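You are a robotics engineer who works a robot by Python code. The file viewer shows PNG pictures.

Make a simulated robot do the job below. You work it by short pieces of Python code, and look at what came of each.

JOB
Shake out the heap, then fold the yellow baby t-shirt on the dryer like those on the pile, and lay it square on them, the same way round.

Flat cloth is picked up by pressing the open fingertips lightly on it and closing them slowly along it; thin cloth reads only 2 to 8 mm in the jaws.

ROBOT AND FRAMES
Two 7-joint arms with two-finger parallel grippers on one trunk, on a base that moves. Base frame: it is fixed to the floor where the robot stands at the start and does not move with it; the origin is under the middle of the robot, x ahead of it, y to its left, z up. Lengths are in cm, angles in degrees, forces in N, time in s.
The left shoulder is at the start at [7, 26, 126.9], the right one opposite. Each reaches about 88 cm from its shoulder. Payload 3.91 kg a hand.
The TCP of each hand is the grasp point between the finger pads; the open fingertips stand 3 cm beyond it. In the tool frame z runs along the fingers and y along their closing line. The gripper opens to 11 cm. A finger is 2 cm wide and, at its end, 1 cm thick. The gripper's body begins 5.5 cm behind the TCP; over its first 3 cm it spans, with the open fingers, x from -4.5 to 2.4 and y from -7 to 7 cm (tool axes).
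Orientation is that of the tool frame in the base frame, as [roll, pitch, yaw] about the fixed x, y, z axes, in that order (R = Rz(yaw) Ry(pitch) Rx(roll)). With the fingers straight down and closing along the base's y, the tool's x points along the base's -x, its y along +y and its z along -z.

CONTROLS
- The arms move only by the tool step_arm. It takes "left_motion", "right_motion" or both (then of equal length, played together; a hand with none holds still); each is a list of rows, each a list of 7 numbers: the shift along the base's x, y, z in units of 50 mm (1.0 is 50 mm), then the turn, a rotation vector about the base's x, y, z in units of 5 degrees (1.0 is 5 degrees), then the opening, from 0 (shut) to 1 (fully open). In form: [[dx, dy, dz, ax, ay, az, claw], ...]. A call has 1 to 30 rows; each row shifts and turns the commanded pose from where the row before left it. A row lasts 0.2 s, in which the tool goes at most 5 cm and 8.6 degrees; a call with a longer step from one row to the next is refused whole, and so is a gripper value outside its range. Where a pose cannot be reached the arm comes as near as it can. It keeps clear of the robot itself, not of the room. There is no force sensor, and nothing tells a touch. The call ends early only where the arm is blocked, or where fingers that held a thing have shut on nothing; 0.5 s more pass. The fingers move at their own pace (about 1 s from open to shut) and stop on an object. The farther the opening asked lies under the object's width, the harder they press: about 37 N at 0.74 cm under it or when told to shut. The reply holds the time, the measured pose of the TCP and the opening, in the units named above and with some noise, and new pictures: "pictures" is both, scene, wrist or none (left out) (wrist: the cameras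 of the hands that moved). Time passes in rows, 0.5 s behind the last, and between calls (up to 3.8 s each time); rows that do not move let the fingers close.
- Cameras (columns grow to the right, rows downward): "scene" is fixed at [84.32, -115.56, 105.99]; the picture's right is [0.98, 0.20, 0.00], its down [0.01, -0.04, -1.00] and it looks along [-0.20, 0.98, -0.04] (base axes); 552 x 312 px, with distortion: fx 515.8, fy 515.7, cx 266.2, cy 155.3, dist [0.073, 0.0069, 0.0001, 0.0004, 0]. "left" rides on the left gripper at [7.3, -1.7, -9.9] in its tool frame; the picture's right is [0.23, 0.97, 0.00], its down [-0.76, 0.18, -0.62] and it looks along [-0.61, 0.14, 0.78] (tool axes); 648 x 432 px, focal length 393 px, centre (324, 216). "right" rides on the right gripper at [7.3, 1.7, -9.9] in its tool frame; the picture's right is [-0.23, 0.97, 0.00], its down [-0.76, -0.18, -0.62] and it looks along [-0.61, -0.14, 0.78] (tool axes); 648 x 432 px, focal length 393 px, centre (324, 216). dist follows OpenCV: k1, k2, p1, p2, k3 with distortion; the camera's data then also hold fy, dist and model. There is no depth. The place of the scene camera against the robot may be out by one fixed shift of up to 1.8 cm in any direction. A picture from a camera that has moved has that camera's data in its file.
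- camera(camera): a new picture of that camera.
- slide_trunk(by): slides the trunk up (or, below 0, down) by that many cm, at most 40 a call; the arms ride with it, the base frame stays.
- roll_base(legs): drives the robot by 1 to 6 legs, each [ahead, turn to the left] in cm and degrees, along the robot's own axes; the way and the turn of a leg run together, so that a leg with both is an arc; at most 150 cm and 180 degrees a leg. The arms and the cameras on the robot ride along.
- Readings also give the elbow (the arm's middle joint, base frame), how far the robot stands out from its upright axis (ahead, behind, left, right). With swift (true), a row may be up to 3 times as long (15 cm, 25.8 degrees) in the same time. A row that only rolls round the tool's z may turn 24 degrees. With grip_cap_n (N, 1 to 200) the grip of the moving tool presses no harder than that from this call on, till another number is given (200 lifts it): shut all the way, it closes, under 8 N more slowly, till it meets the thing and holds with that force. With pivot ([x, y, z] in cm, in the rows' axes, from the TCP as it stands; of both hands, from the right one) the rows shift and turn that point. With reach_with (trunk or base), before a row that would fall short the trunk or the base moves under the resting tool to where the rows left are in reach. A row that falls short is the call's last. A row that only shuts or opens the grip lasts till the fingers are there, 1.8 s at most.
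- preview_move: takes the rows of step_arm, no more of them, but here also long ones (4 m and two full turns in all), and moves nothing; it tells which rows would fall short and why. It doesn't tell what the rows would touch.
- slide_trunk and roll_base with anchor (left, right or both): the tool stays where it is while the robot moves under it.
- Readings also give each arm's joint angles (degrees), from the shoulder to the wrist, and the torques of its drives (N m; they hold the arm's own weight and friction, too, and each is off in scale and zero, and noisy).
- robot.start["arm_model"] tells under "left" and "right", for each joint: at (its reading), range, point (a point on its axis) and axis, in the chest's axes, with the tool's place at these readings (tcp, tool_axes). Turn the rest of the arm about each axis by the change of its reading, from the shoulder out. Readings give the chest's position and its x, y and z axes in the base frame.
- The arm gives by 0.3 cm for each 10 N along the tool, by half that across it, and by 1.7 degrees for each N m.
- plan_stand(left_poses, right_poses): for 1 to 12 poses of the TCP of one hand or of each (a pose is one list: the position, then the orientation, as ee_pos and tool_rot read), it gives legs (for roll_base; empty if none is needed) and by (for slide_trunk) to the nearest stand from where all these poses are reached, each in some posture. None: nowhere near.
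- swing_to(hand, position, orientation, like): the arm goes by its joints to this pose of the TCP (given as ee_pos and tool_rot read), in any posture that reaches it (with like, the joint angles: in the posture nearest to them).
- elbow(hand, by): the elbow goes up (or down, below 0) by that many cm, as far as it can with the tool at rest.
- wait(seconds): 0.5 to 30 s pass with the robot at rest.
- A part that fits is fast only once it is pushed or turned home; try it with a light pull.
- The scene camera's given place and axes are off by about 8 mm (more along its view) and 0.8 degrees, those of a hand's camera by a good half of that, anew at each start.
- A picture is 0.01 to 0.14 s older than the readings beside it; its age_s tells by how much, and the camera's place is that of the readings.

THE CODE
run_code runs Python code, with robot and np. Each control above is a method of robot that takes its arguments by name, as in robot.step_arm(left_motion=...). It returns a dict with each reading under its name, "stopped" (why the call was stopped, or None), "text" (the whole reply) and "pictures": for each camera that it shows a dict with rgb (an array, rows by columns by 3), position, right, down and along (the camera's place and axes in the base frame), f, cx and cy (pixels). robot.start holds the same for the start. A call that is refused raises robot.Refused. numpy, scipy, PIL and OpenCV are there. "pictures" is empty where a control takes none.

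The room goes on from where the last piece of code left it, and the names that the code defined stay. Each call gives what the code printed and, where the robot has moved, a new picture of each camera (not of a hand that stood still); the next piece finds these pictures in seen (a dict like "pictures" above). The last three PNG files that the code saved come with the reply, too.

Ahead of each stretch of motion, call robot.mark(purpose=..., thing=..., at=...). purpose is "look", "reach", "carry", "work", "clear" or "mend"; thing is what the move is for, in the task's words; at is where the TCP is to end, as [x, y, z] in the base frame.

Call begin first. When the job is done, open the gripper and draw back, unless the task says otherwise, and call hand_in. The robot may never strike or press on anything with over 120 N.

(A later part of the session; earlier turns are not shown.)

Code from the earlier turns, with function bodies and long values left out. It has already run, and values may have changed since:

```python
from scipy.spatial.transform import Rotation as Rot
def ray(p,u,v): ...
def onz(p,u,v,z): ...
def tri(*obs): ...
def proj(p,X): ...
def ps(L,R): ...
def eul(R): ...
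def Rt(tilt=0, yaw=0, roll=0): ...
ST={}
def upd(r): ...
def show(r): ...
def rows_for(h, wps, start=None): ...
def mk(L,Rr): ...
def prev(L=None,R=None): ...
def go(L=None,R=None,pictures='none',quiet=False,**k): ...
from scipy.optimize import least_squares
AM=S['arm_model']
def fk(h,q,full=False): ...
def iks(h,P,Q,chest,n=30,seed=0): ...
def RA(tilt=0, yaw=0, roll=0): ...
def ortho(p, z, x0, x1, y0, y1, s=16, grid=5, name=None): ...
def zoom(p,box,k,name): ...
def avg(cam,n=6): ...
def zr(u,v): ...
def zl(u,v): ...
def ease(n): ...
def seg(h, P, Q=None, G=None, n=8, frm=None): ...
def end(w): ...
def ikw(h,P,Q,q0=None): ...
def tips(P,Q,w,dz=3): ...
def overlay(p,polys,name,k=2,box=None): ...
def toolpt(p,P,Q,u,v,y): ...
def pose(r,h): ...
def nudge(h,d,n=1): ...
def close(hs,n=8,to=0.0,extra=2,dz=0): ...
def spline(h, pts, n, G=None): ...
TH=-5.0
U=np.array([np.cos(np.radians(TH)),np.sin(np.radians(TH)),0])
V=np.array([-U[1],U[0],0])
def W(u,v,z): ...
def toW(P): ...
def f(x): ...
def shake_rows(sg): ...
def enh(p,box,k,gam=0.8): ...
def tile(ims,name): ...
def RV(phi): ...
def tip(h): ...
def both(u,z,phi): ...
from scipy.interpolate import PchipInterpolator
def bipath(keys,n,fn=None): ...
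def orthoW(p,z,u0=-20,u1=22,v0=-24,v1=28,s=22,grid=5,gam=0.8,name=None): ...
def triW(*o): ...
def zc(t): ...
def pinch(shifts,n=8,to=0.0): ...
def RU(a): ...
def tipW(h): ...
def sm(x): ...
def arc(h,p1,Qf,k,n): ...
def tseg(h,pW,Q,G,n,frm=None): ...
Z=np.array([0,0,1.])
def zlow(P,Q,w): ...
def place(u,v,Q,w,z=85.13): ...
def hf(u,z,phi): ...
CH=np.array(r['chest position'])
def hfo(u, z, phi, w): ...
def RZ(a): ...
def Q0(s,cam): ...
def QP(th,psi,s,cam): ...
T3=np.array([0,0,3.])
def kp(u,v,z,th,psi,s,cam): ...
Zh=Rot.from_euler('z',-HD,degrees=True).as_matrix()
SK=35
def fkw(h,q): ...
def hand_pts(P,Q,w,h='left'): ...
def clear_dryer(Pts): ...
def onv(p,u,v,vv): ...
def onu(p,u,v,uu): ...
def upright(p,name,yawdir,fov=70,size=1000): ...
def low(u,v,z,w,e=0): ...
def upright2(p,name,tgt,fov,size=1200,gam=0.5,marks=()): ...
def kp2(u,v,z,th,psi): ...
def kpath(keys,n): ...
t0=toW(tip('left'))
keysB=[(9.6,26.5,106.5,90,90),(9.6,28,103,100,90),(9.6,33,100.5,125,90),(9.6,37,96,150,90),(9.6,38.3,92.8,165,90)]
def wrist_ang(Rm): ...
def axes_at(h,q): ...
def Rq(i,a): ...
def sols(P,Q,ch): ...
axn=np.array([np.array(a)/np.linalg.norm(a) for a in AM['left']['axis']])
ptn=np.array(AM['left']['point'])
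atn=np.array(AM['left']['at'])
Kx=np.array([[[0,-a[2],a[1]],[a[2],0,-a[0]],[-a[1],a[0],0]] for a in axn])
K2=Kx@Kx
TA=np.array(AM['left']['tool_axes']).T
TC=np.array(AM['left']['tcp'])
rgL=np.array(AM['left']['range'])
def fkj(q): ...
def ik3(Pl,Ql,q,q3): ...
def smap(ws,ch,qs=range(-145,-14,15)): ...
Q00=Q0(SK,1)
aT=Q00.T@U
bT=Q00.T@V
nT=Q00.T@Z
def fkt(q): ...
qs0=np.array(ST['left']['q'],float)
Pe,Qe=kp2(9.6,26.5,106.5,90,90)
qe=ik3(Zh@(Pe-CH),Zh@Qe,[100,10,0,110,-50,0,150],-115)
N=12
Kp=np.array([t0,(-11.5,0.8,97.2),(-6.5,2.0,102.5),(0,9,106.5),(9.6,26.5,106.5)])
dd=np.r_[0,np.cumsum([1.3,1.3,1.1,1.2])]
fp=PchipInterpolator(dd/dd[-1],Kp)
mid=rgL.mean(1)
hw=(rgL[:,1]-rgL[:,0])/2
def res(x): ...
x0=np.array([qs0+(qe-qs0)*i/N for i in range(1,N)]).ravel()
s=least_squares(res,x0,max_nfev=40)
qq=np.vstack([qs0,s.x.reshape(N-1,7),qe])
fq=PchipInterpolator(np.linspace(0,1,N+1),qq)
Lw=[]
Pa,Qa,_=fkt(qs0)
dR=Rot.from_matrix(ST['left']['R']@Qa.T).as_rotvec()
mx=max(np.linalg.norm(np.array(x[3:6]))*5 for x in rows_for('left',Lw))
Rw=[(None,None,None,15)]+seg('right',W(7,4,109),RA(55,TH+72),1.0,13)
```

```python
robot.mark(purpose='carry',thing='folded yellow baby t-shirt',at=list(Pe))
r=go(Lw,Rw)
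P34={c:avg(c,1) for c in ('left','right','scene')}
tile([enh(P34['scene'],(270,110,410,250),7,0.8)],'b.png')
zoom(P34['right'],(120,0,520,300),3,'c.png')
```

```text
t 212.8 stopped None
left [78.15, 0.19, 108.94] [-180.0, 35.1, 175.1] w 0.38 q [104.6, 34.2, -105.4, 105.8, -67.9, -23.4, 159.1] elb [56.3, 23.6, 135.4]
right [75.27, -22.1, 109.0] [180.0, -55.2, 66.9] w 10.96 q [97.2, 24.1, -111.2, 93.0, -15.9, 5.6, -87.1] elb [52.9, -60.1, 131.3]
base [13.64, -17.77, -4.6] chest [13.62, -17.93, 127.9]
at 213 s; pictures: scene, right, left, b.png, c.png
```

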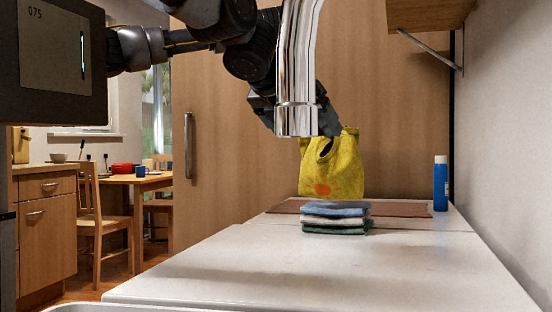

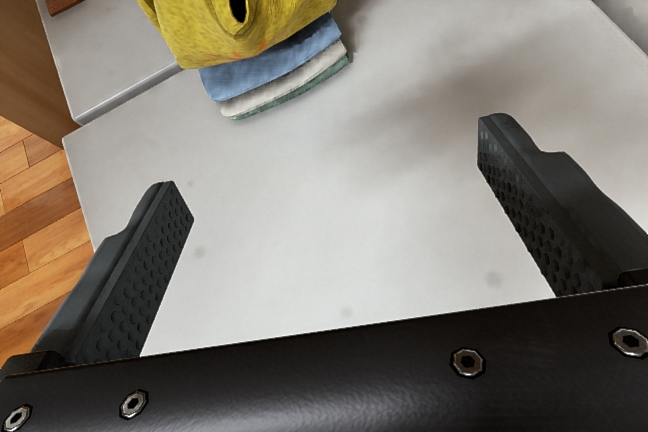

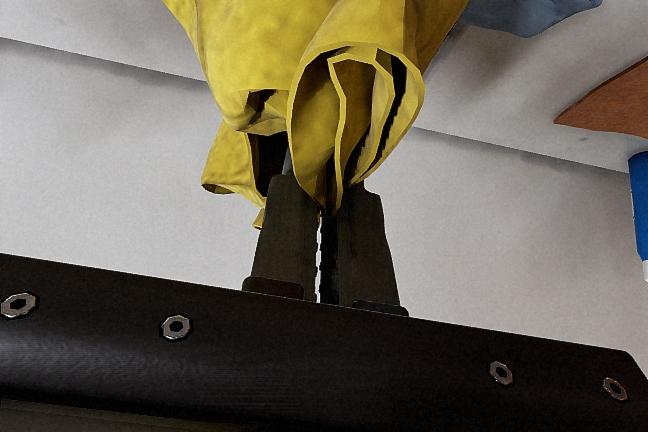

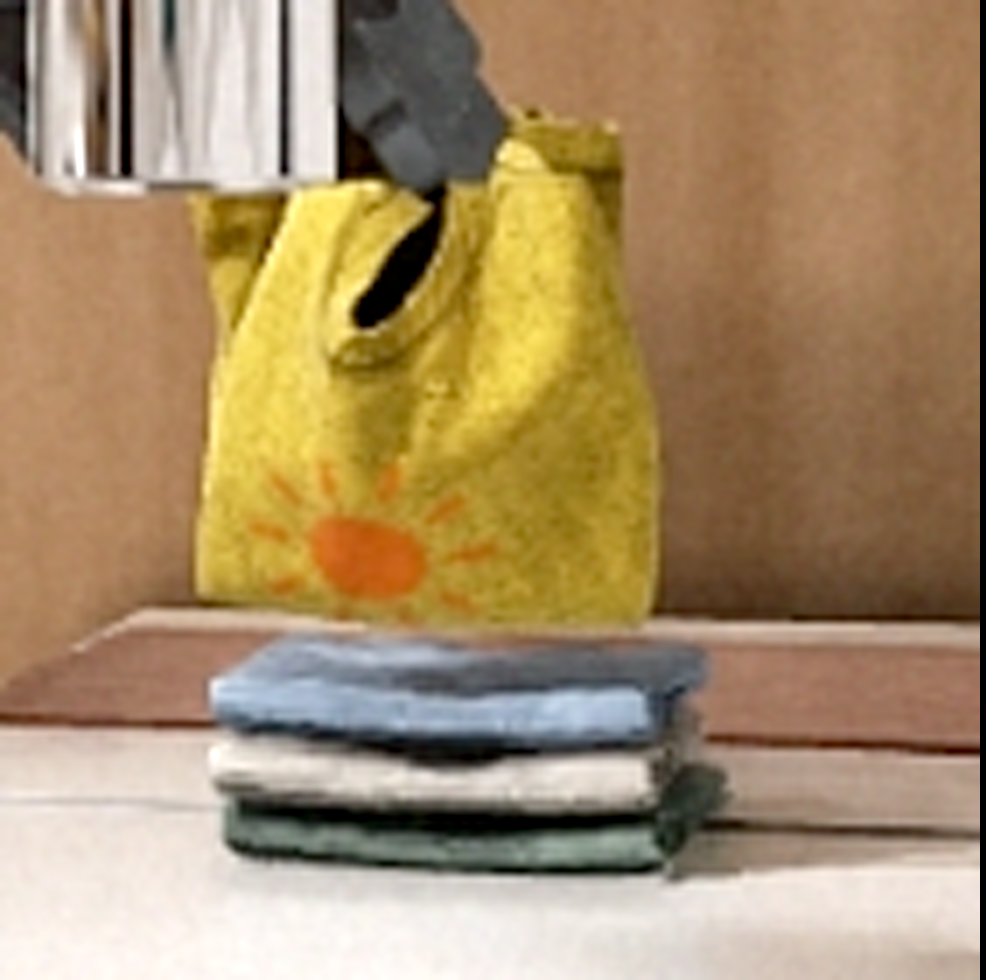

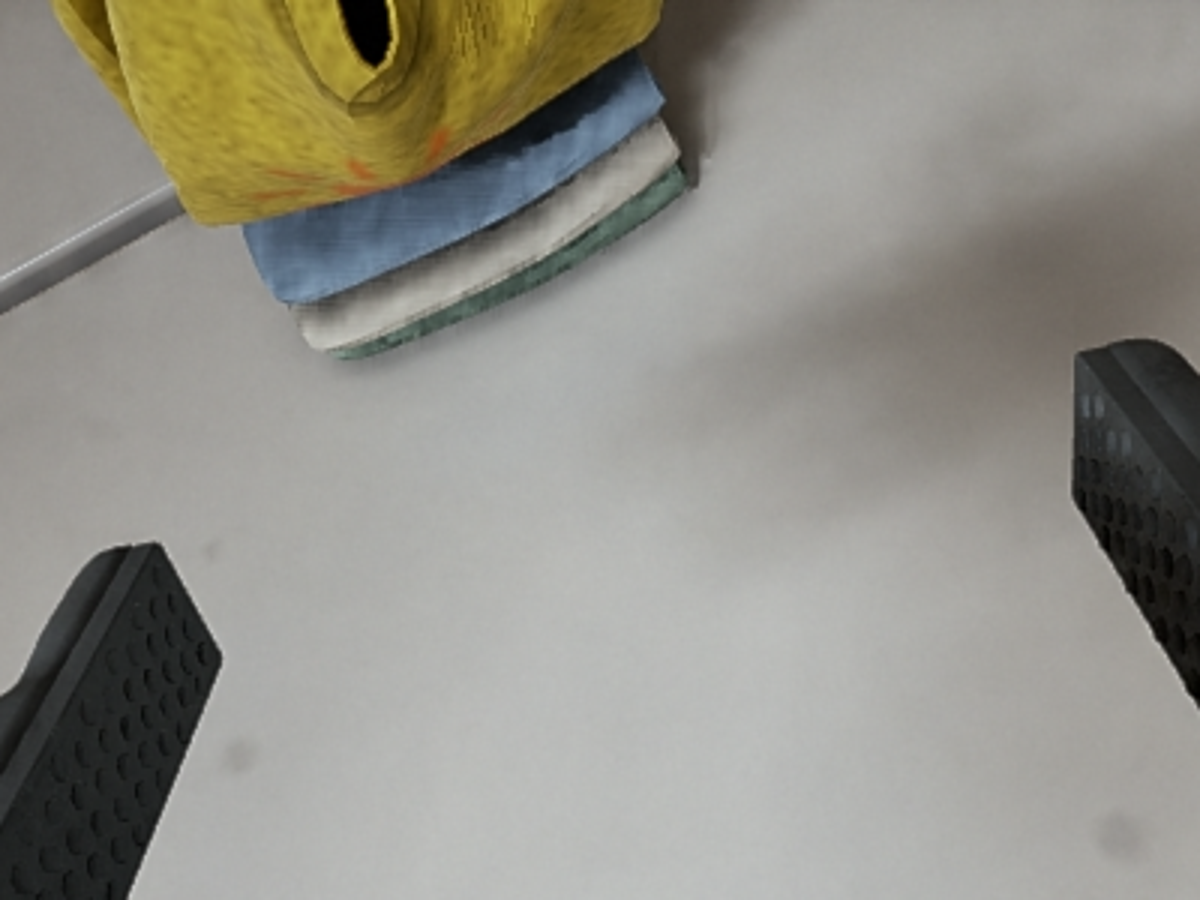

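```python
P34={c:avg(c,3) for c in ('left','right','scene')}
pR=P34['right'];sc=P34['scene']
tile([enh(sc,(285,175,385,245),12,0.8)],'b.png')
tile([enh(pR,(130,0,370,135),5,0.7)],'c.png')
for nm,(u,v),zs in [('blue near corner',(215,101),(89.5,90,90.5)),('blue far corner',(341,34),(89.5,90,90.5)),('green near',(233,120),(85.3,)),('green far',(350,63),(85.3,)),('yellow near',(187,74),(93.3,94,94.7)),('yellow far',(335,13),(93,93.7,94.4))]:
    print(nm,[toW(onz(pR,u,v,z)).round(1) for z in zs])
print(toW(tip('left')))
print(proj(sc,[W(1.7,26.05,90.5),W(15.5,26.15,90.5),W(16.4,40.6,90.5),W(1.43,41,90.5),tip('left')]).round(1))
```

```text
blue near corner [array([ 1.6, 26.1, 89.5]), array([ 1.7, 25.6, 90. ]), array([ 1.8, 25.2, 90.5])]
blue far corner [array([15.3, 25.9, 89.5]), array([15.2, 25.5, 90. ]), array([15.1, 25. , 90.5])]
green near [array([ 1.7, 26.3, 85.3])]
green far [array([15.6, 25.6, 85.3])]
yellow near [array([ 1. , 26.9, 93.3]), array([ 1.2, 26.2, 94. ]), array([ 1.3, 25.5, 94.7])]
yellow far [array([15. , 25.2, 93. ]), array([14.8, 24.5, 93.7]), array([14.6, 23.9, 94.4])]
[  9.59735828  26.4798833  106.48555085]
[[313.1 202.9]
 [375.7 205.4]
 [384.2 197.7]
 [323.5 195.4]
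 [349.  132. ]]
at 215 s; pictures: b.png, c.png
```

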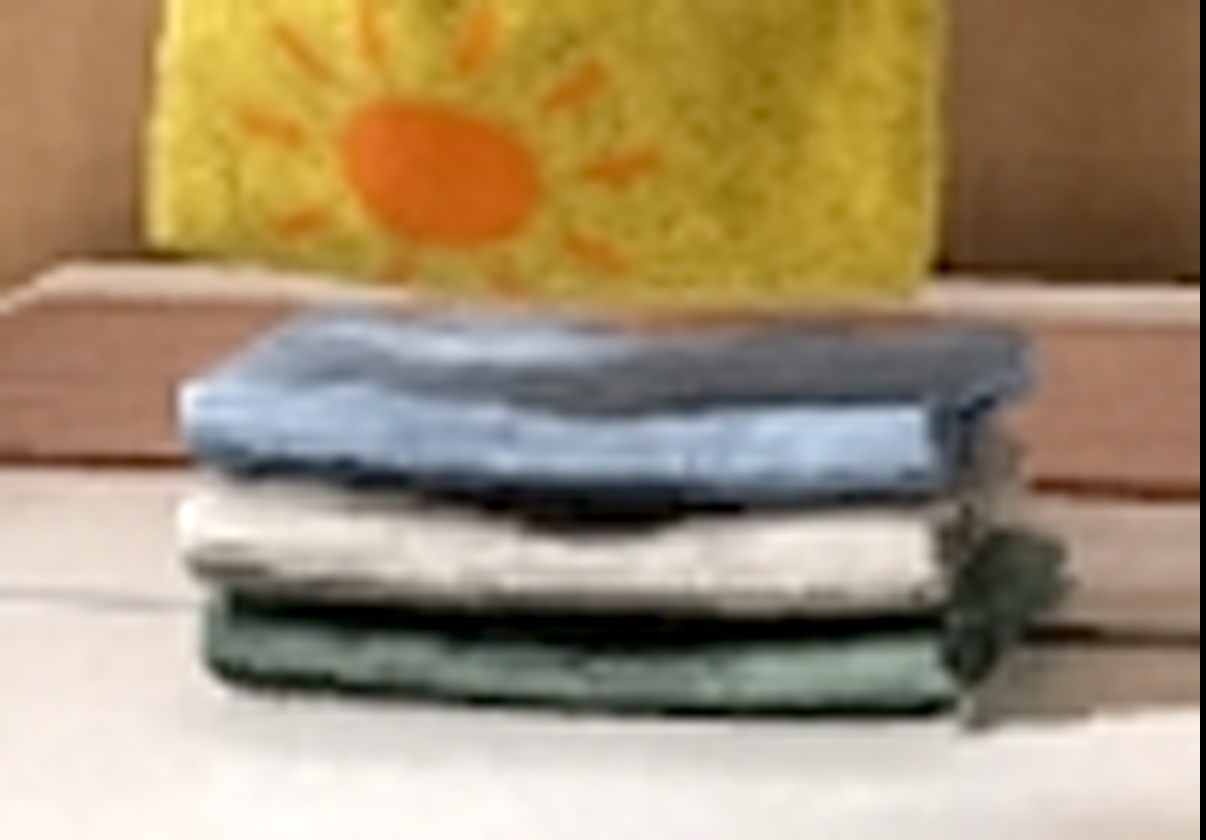

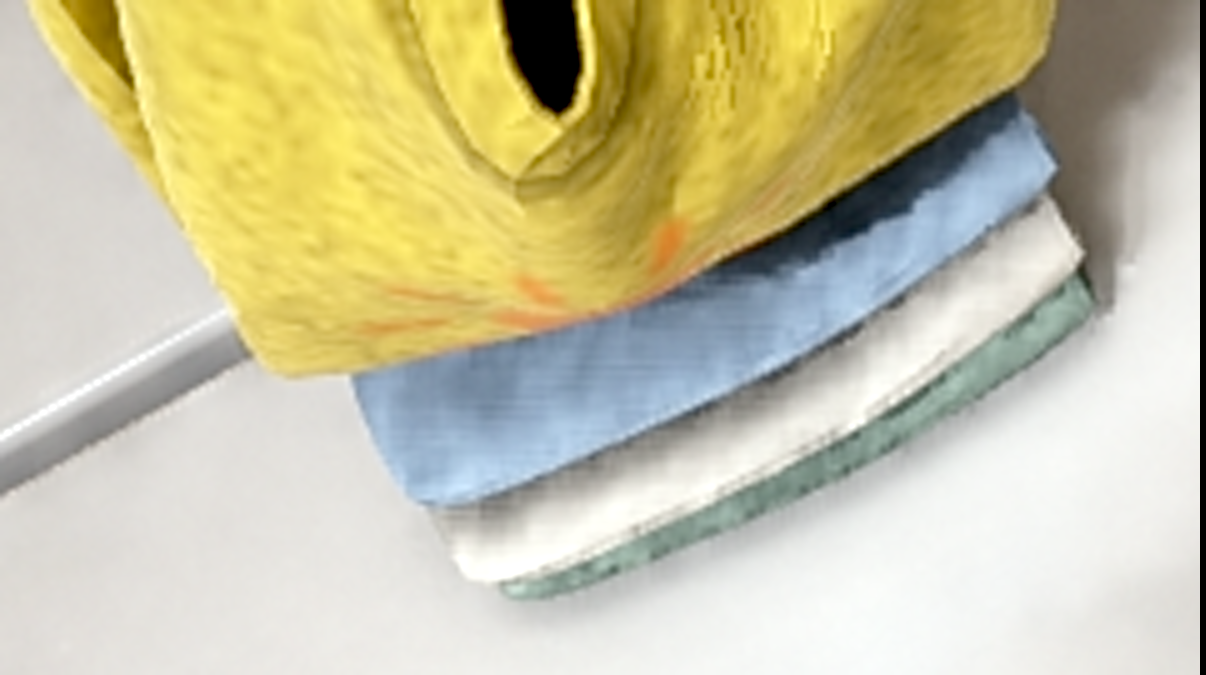

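```python
t0=toW(tip('left'))
keys=[(*t0,90,90),(9.9,25.8,104.1,93,93.5),(9.8,29,103.1,108,93.5),(9.6,32.4,101.1,126,93.5),(9.45,35.2,98.1,143,93.5),(9.35,36.9,95.0,157,93.5),(9.3,37.5,93.4,164,93.5)]
Lw=kpath(keys,22)
Rw=[(None,None,None,8)]+seg('right',W(7,20,110),RA(56,TH+75),1.0,14)
r=prev(Lw,Rw);print(hand_pts(Lw[-1][0],Lw[-1][1],0.4)[12:].round(1))
if 'every row' in r['text']:
    robot.mark(purpose='carry',thing='folded yellow baby t-shirt',at=list(Lw[-1][0]))
    r=go(Lw,Rw)
    P35={c:avg(c,3) for c in ('left','right','scene')}
    tile([enh(P35['scene'],(275,165,395,245),10,0.8)],'b.png')
    orthoW(P35['right'],92.3,-4,22,20,50,s=34,name='a.png')
    upright2(P35['left'],'c.png',W(6,36,91),75,gam=0.7)
```

```text
every row is in reach
[[  7.7  44.7 102.8]
 [  5.8  46.9 103.4]
 [  7.4  48.5  89.3]
 [  5.6  50.8  90. ]
 [  2.3  40.5 101.7]
 [  0.4  42.8 102.3]
 [  2.   44.4  88.2]
 [  0.2  46.6  88.9]
 [ -4.7  45.1 100.2]
 [ -1.5  41.3  99.1]
 [ -4.7  46.5  95.4]
 [ -1.6  42.7  94.3]
 [ -8.6  42.1  99.4]
 [ -5.5  38.3  98.3]
 [ -8.7  43.5  94.6]
 [ -5.6  39.7  93.5]]
t 219.8 stopped None
left [78.88, 13.51, 94.1] [-103.2, 9.0, -147.8] w 0.38 q [54.6, 58.6, -90.7, 74.9, 12.6, 33.2, 150.3] elb [43.4, 36.5, 114.9]
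right [76.83, -6.12, 110.02] [180.0, -55.7, 70.0] w 10.96 q [95.5, 2.0, -107.9, 74.6, -18.1, 6.9, -82.6] elb [56.3, -45.9, 130.6]
base [13.64, -17.77, -4.6] chest [13.65, -17.86, 127.92]
at 220 s; pictures: scene, right, left, b.png, a.png, c.png
```

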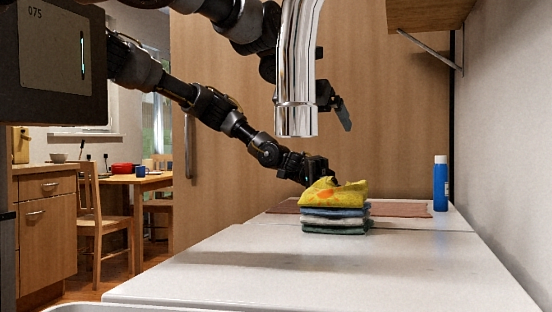

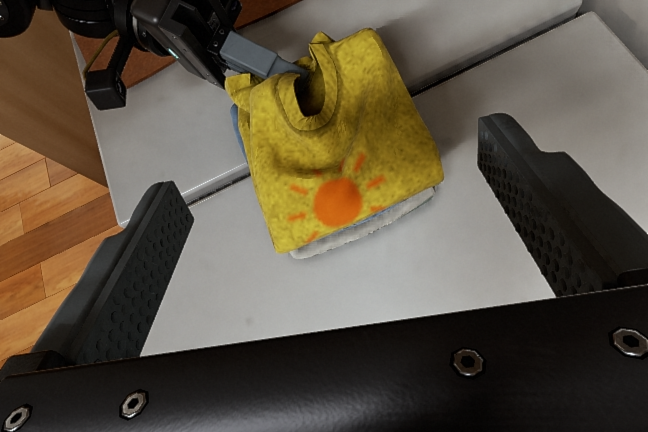

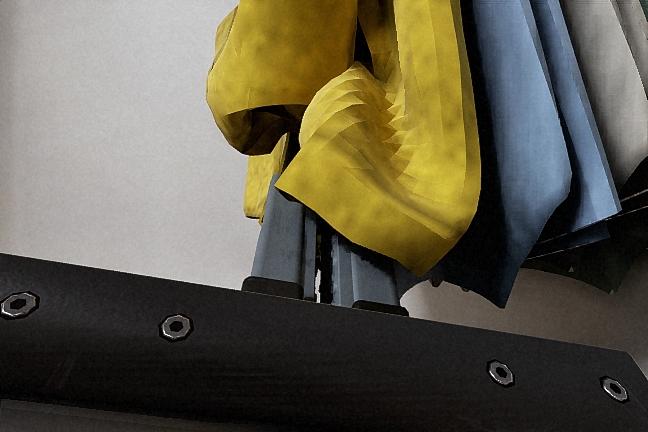

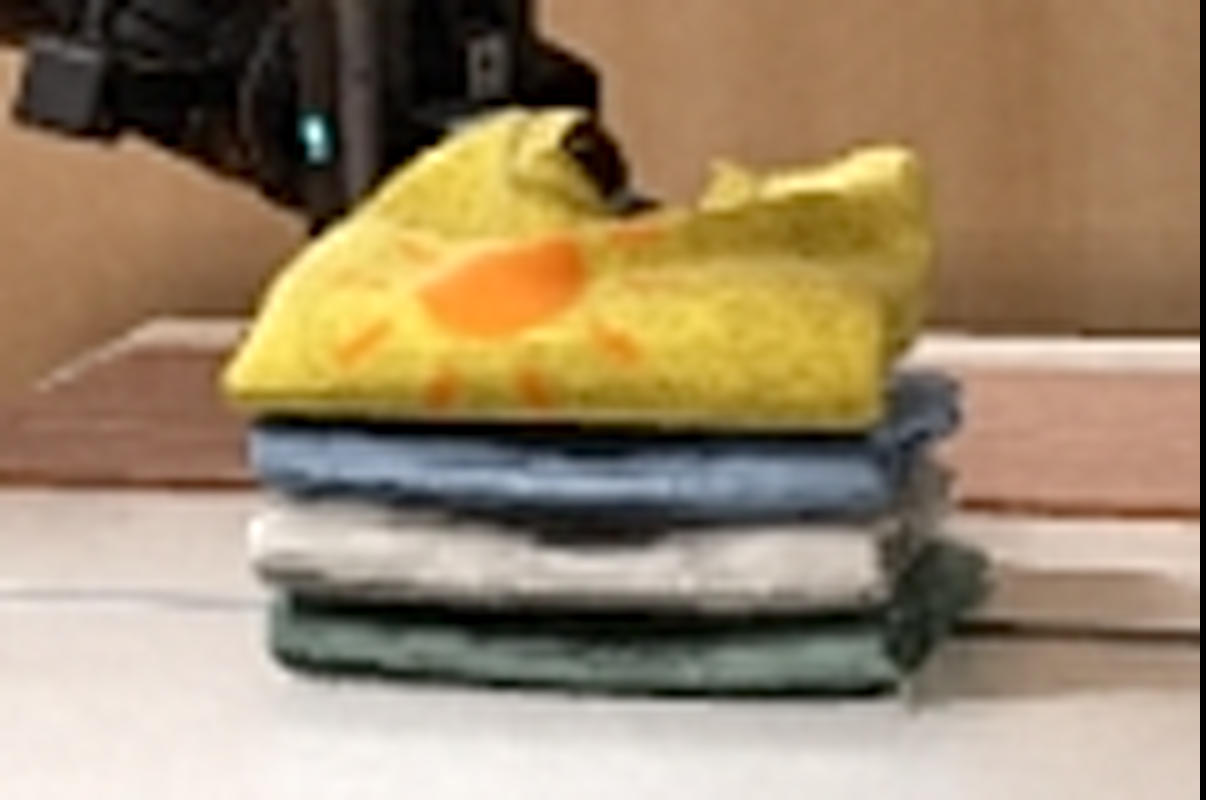

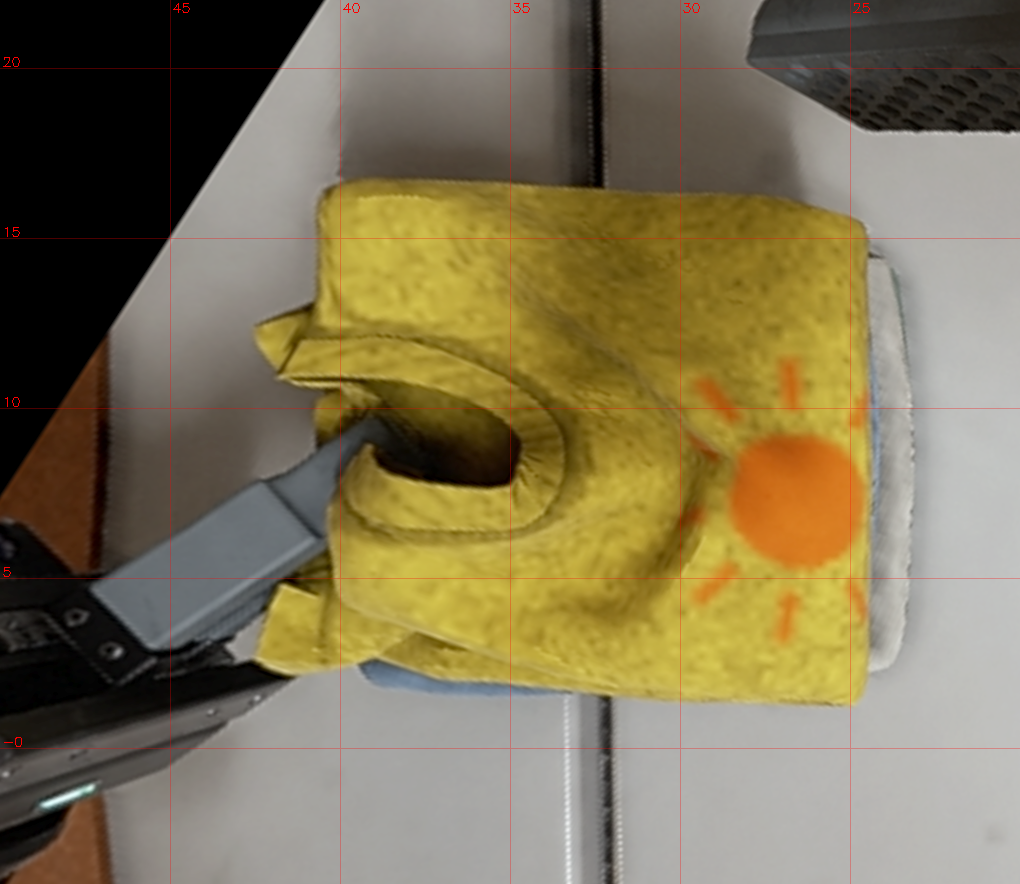

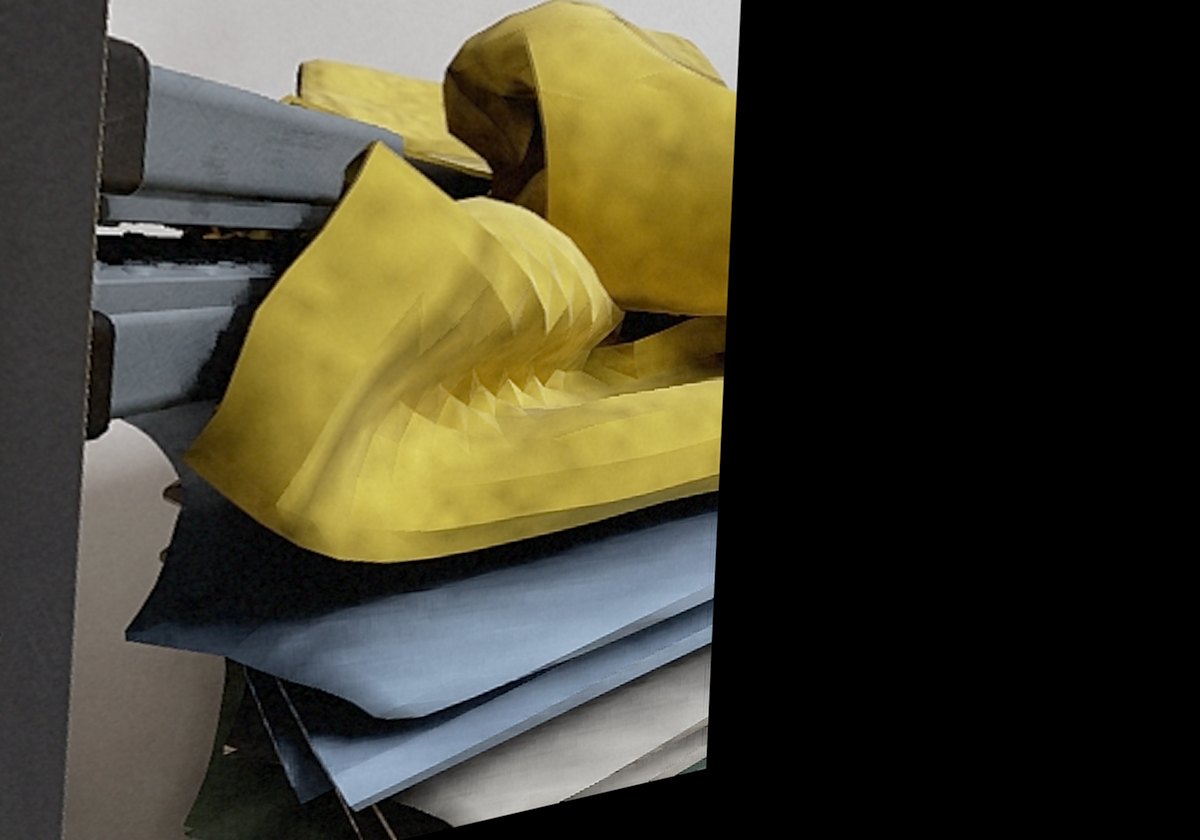

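```python
Lw=kpath([(*toW(tip('left')),164,93.5),(9.4,38.0,93.0,166,93.5),(9.45,38.5,92.5,168,93.5)],5)
robot.mark(purpose='carry',thing='folded yellow baby t-shirt',at=list(Lw[-1][0]))
r=go(Lw,quiet=True);print(toW(tip('left')),clear_dryer(hand_pts(ST['left']['p'],ST['left']['R'],0.4)))
P36={c:avg(c,2) for c in ('right','scene')}
orthoW(P36['right'],92.3,-4,22,20,50,s=30,name='a.png')
tile([enh(P36['scene'],(275,165,395,245),8,0.8)],'b.png')
```

```text
[ 9.50616406 38.39754261 92.52272005] 1.75901614039374
at 222 s; pictures: scene, left, a.png, b.png
```

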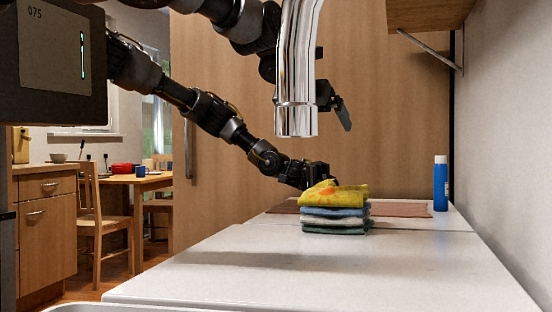

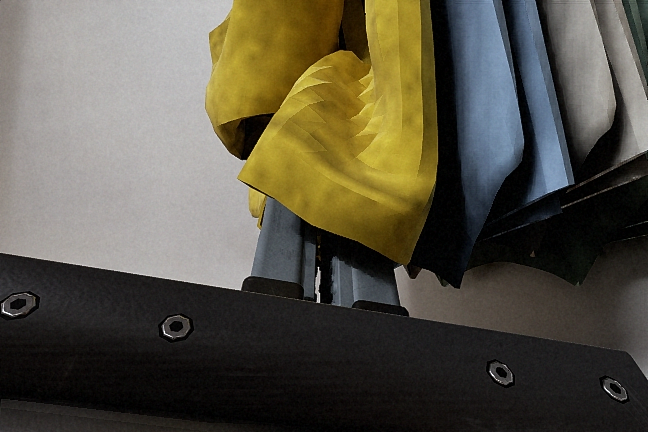

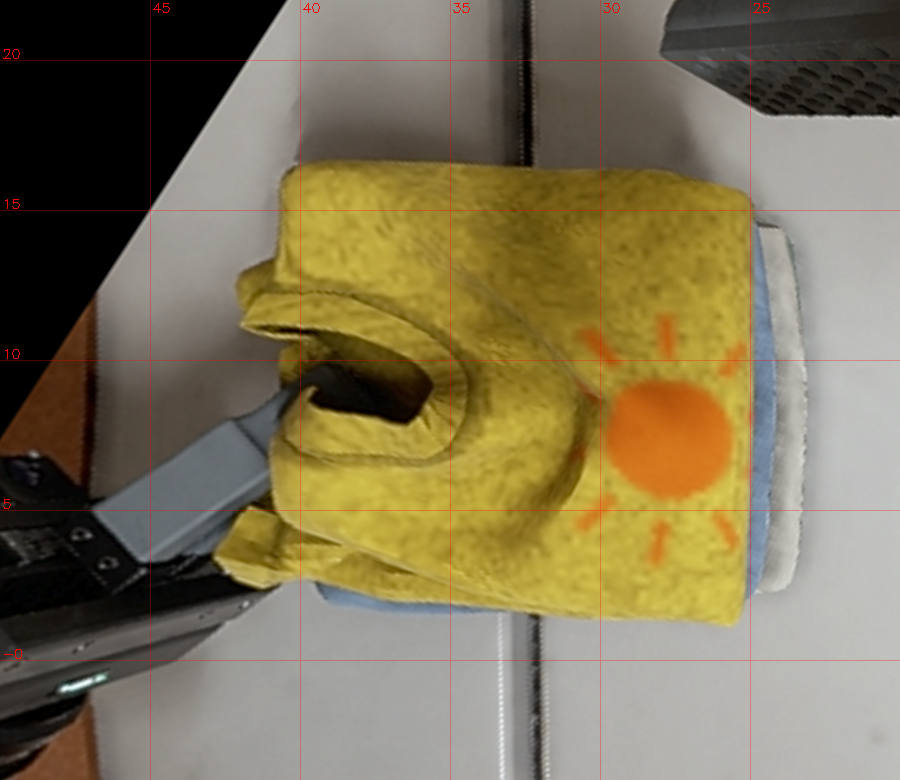

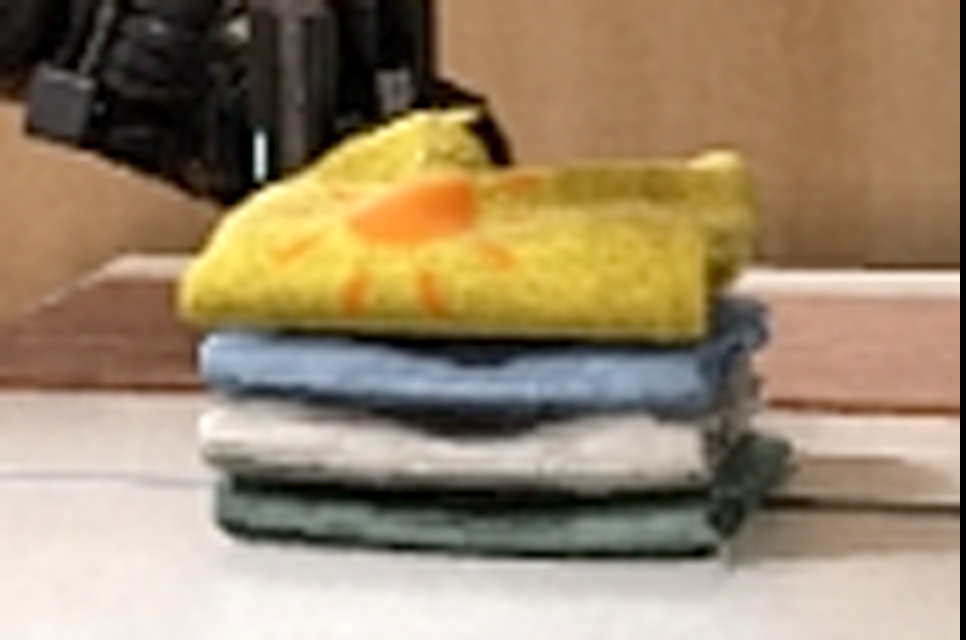

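```python
p=ST['left']['p'];Q=ST['left']['R'];up=Q[:,1]*np.sign(Q[2,1]);dw=(-0.55*U+0.835*V)
Lw=[(p+0.3*up,None,0.11,1),(p+0.75*up,None,0.18,2),(p+0.75*up+2.0*dw+0.1*Z,None,0.18,2),(p+0.75*up+4.5*dw+0.3*Z,None,0.18,2),(p+0.75*up+7*dw+1.5*Z,None,0.18,2)]
r=prev(Lw)
robot.mark(purpose='clear',thing='folded yellow baby t-shirt',at=list(Lw[-1][0]))
r=go(Lw)
P37={c:avg(c,3) for c in ('left','right','scene')}
orthoW(P37['right'],92.8,-4,22,20,50,s=34,name='a.png')
tile([enh(P37['scene'],(275,165,395,245),10,0.8)],'b.png')
upright2(P37['left'],'c.png',W(7,42,91),70,gam=0.7)
```

```text
every row is in reach
t 224.2 stopped None
left [75.79, 20.47, 95.24] [-99.8, 6.9, -147.1] w 1.97 q [49.3, 64.5, -87.8, 72.2, 19.4, 43.4, 155.7] elb [39.9, 39.0, 115.6]
right [76.79, -6.12, 110.04] [180.0, -55.7, 70.1] w 10.96 q [95.4, 2.0, -107.9, 74.6, -18.0, 6.9, -82.7] elb [56.3, -45.9, 130.6]
base [13.64, -17.77, -4.6] chest [13.61, -17.84, 128.0]
at 224 s; pictures: scene, left, a.png, b.png, c.png
```

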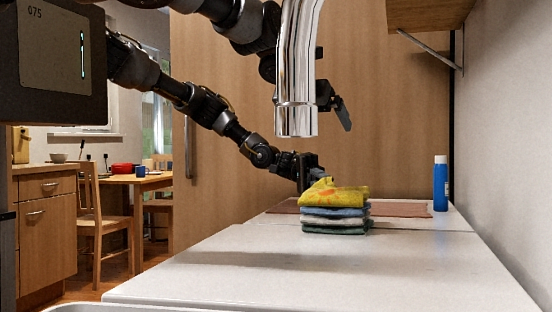

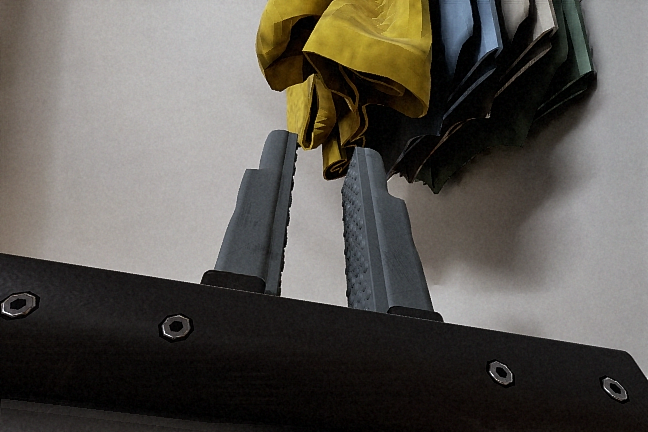

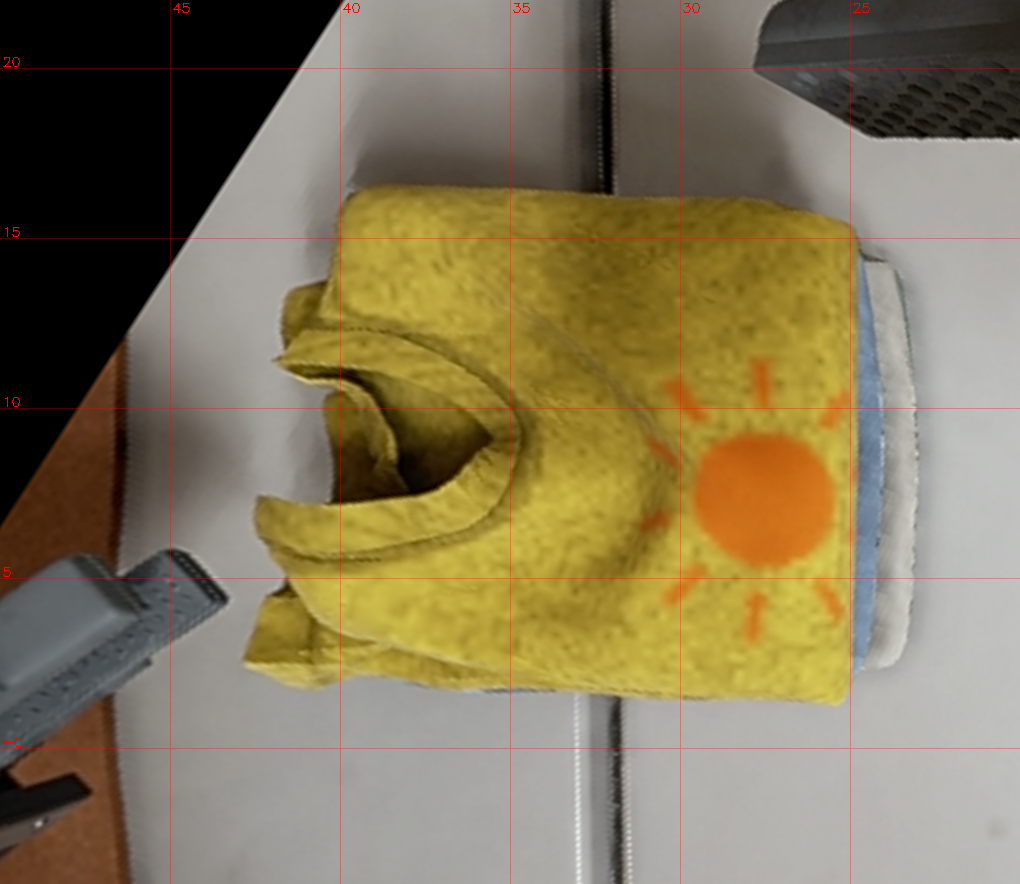

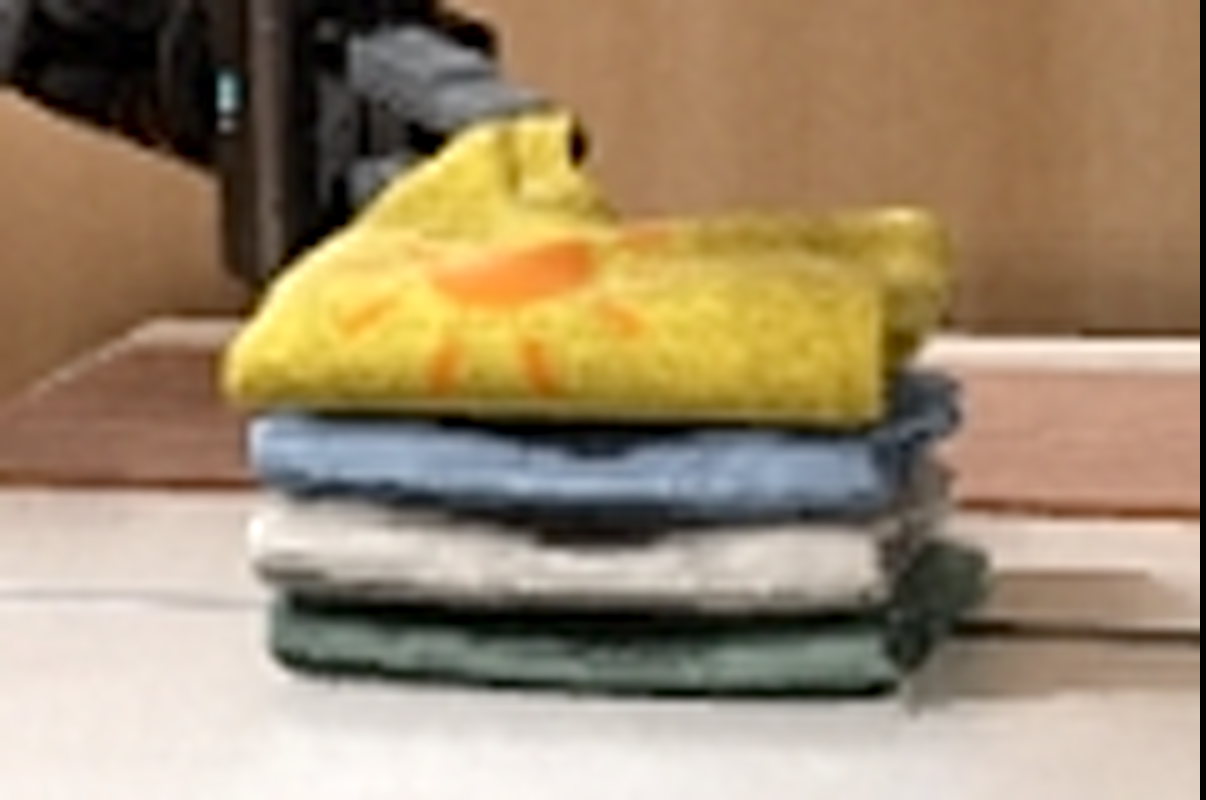

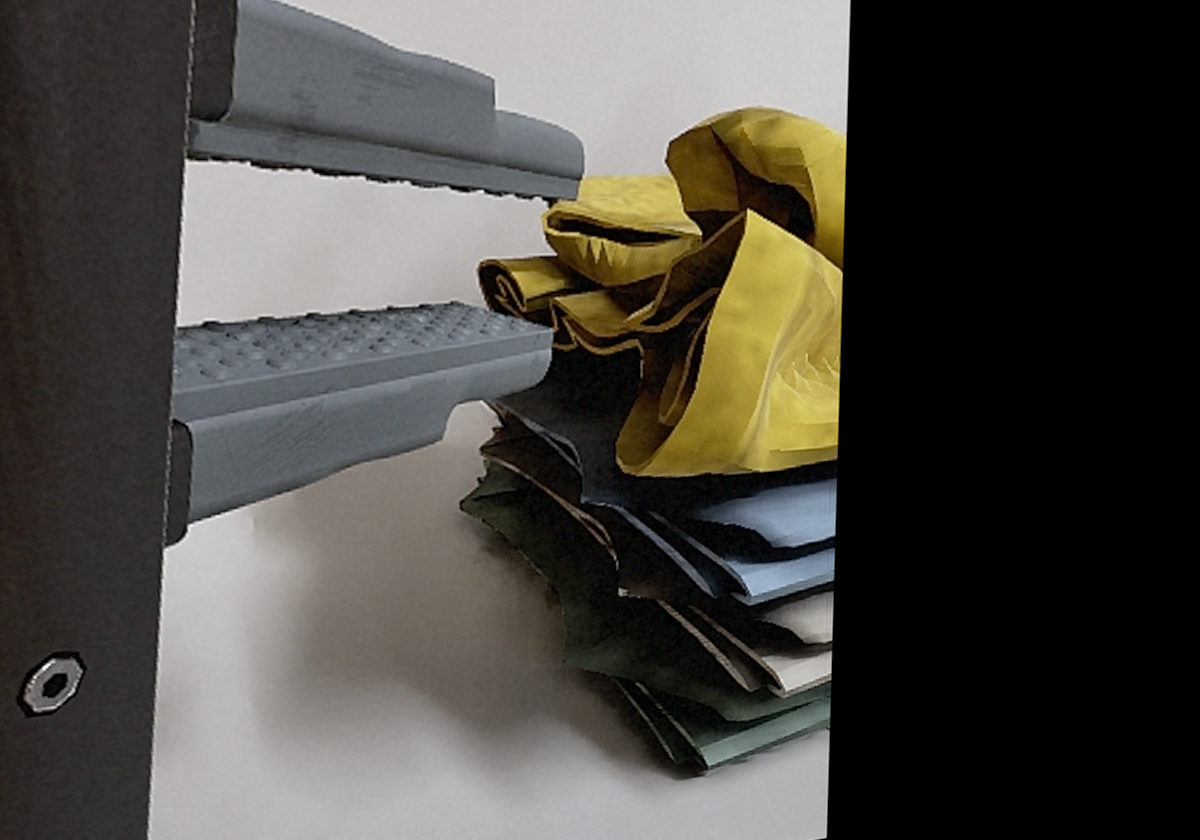

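```python
pL,pR,sc=P37['left'],P37['right'],P37['scene']
tile([enh(pL,(235,0,455,200),5,0.6)],'a.png')
tile([enh(pR,(205,10,400,160),6,0.7)],'b.png')
def ro(u,v,z=92.8): return (pR,*proj(pR,W(u,v,z))[0])
print('collar near',triW((pL,273,89),ro(7.35,42.4)),triW((pL,258,55),ro(7.35,42.4)),triW((pL,258,55),ro(6.3,42.4)))
print('flap top',triW((pL,303,50),ro(2.5,42.8)),triW((pL,303,50),ro(4.5,41.9)))
print('hem corner',triW((pL,420,118),ro(2.5,42.8)),triW((pL,420,118),ro(4.5,41.9)))
print('collar far',triW((pL,303,149),ro(11.45,41.9)))
print('hem far',triW((pL,328,180),ro(13.4,41.6)))
print(toW(pL['position']),toW(pR['position']))
```

```text
collar near (array([ 7.57, 39.8 , 96.17]), [0.43, 0.43]) (array([ 7.42, 38.59, 97.  ]), [0.07, 0.07]) (array([ 6.62, 38.94, 96.91]), [0.29, 0.29])
flap top (array([ 3.19, 40.77, 95.5 ]), [0.45, 0.45]) (array([ 4.89, 39.84, 95.34]), [0.22, 0.22])
hem corner (array([ 2.49, 43.68, 92.13]), [0.22, 0.22]) (array([ 4.31, 43.06, 91.43]), [0.08, 0.08])
collar far (array([11.45, 41.06, 94.34]), [0.44, 0.44])
hem far (array([13.61, 42.21, 92.65]), [0.37, 0.37])
[-8.1561565 49.1662365 97.76     ] [  7.63288809  15.67489775 121.65      ]
at 224 s; pictures: a.png, b.png
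```

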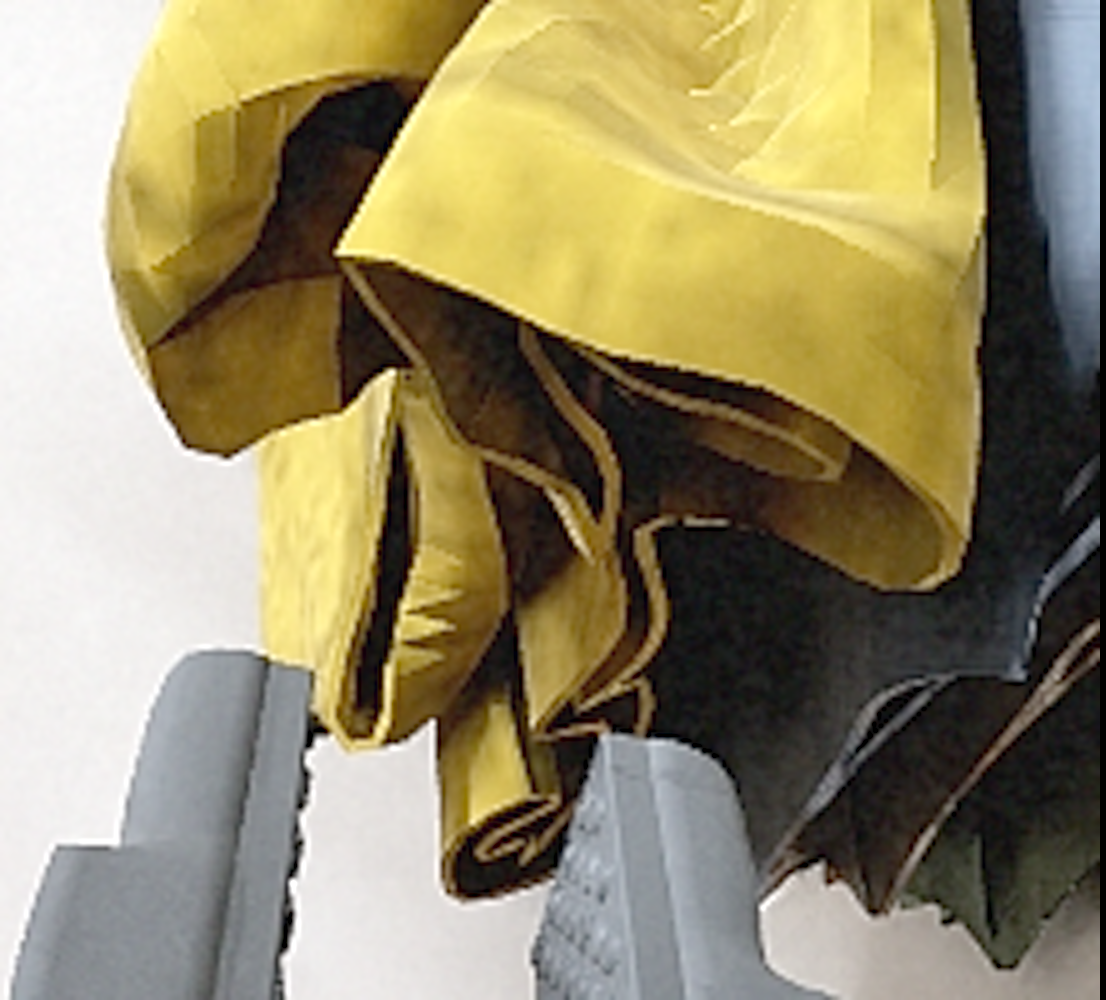

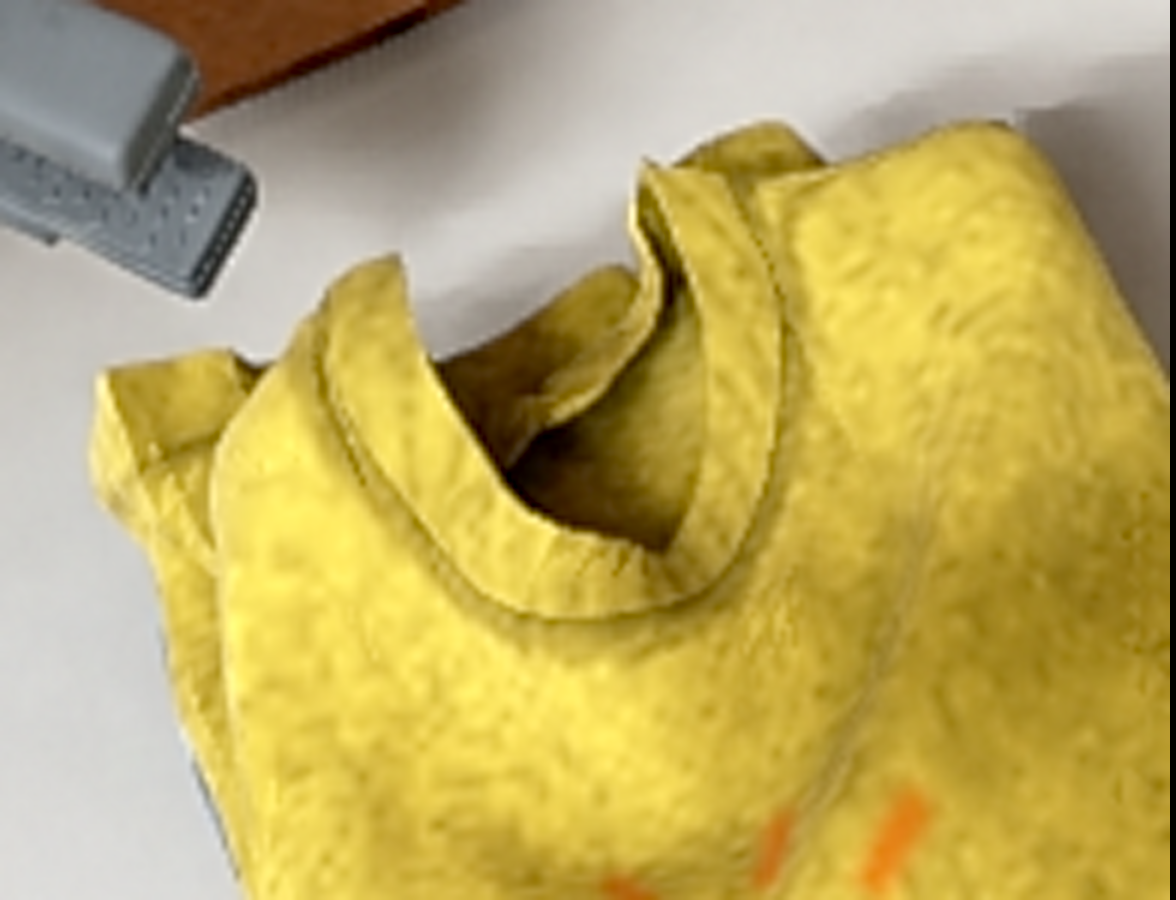

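```python
ps=avg('scene',4); pr=avg('right',4); pl=avg('left',4)
from PIL import Image
Image.fromarray(np.clip(pr['rgb'],0,255).astype(np.uint8)).save('r.png')
Image.fromarray(np.clip(pl['rgb'],0,255).astype(np.uint8)).save('l.png')
tile([enh(ps,(275,165,395,245),8,1.0)],'s.png')
print(ST['left'],ST['right'])
```

```text
{'p': array([75.79, 20.47, 95.24]), 'R': array([[-0.83353878,  0.00694393,  0.5524173 ],
       [-0.53924042,  0.20721433, -0.81626098],
       [-0.12013684, -0.97827093, -0.16897673]]), 'w': 1.97, 'g': 0.18, 'q': [49.3, 64.5, -87.8, 72.2, 19.4, 43.4, 155.7]} {'p': array([ 76.79,  -6.12, 110.04]), 'R': array([[ 1.91812743e-01,  9.40288127e-01,  2.81186966e-01],
       [ 5.29876853e-01, -3.40379550e-01,  7.76770418e-01],
       [ 8.26098294e-01,  5.55111512e-17, -5.63526049e-01]]), 'w': 10.96, 'g': 1.0, 'q': [95.4, 2.0, -107.9, 74.6, -18.0, 6.9, -82.7]}
at 224 s; pictures: r.png, l.png, s.png
```

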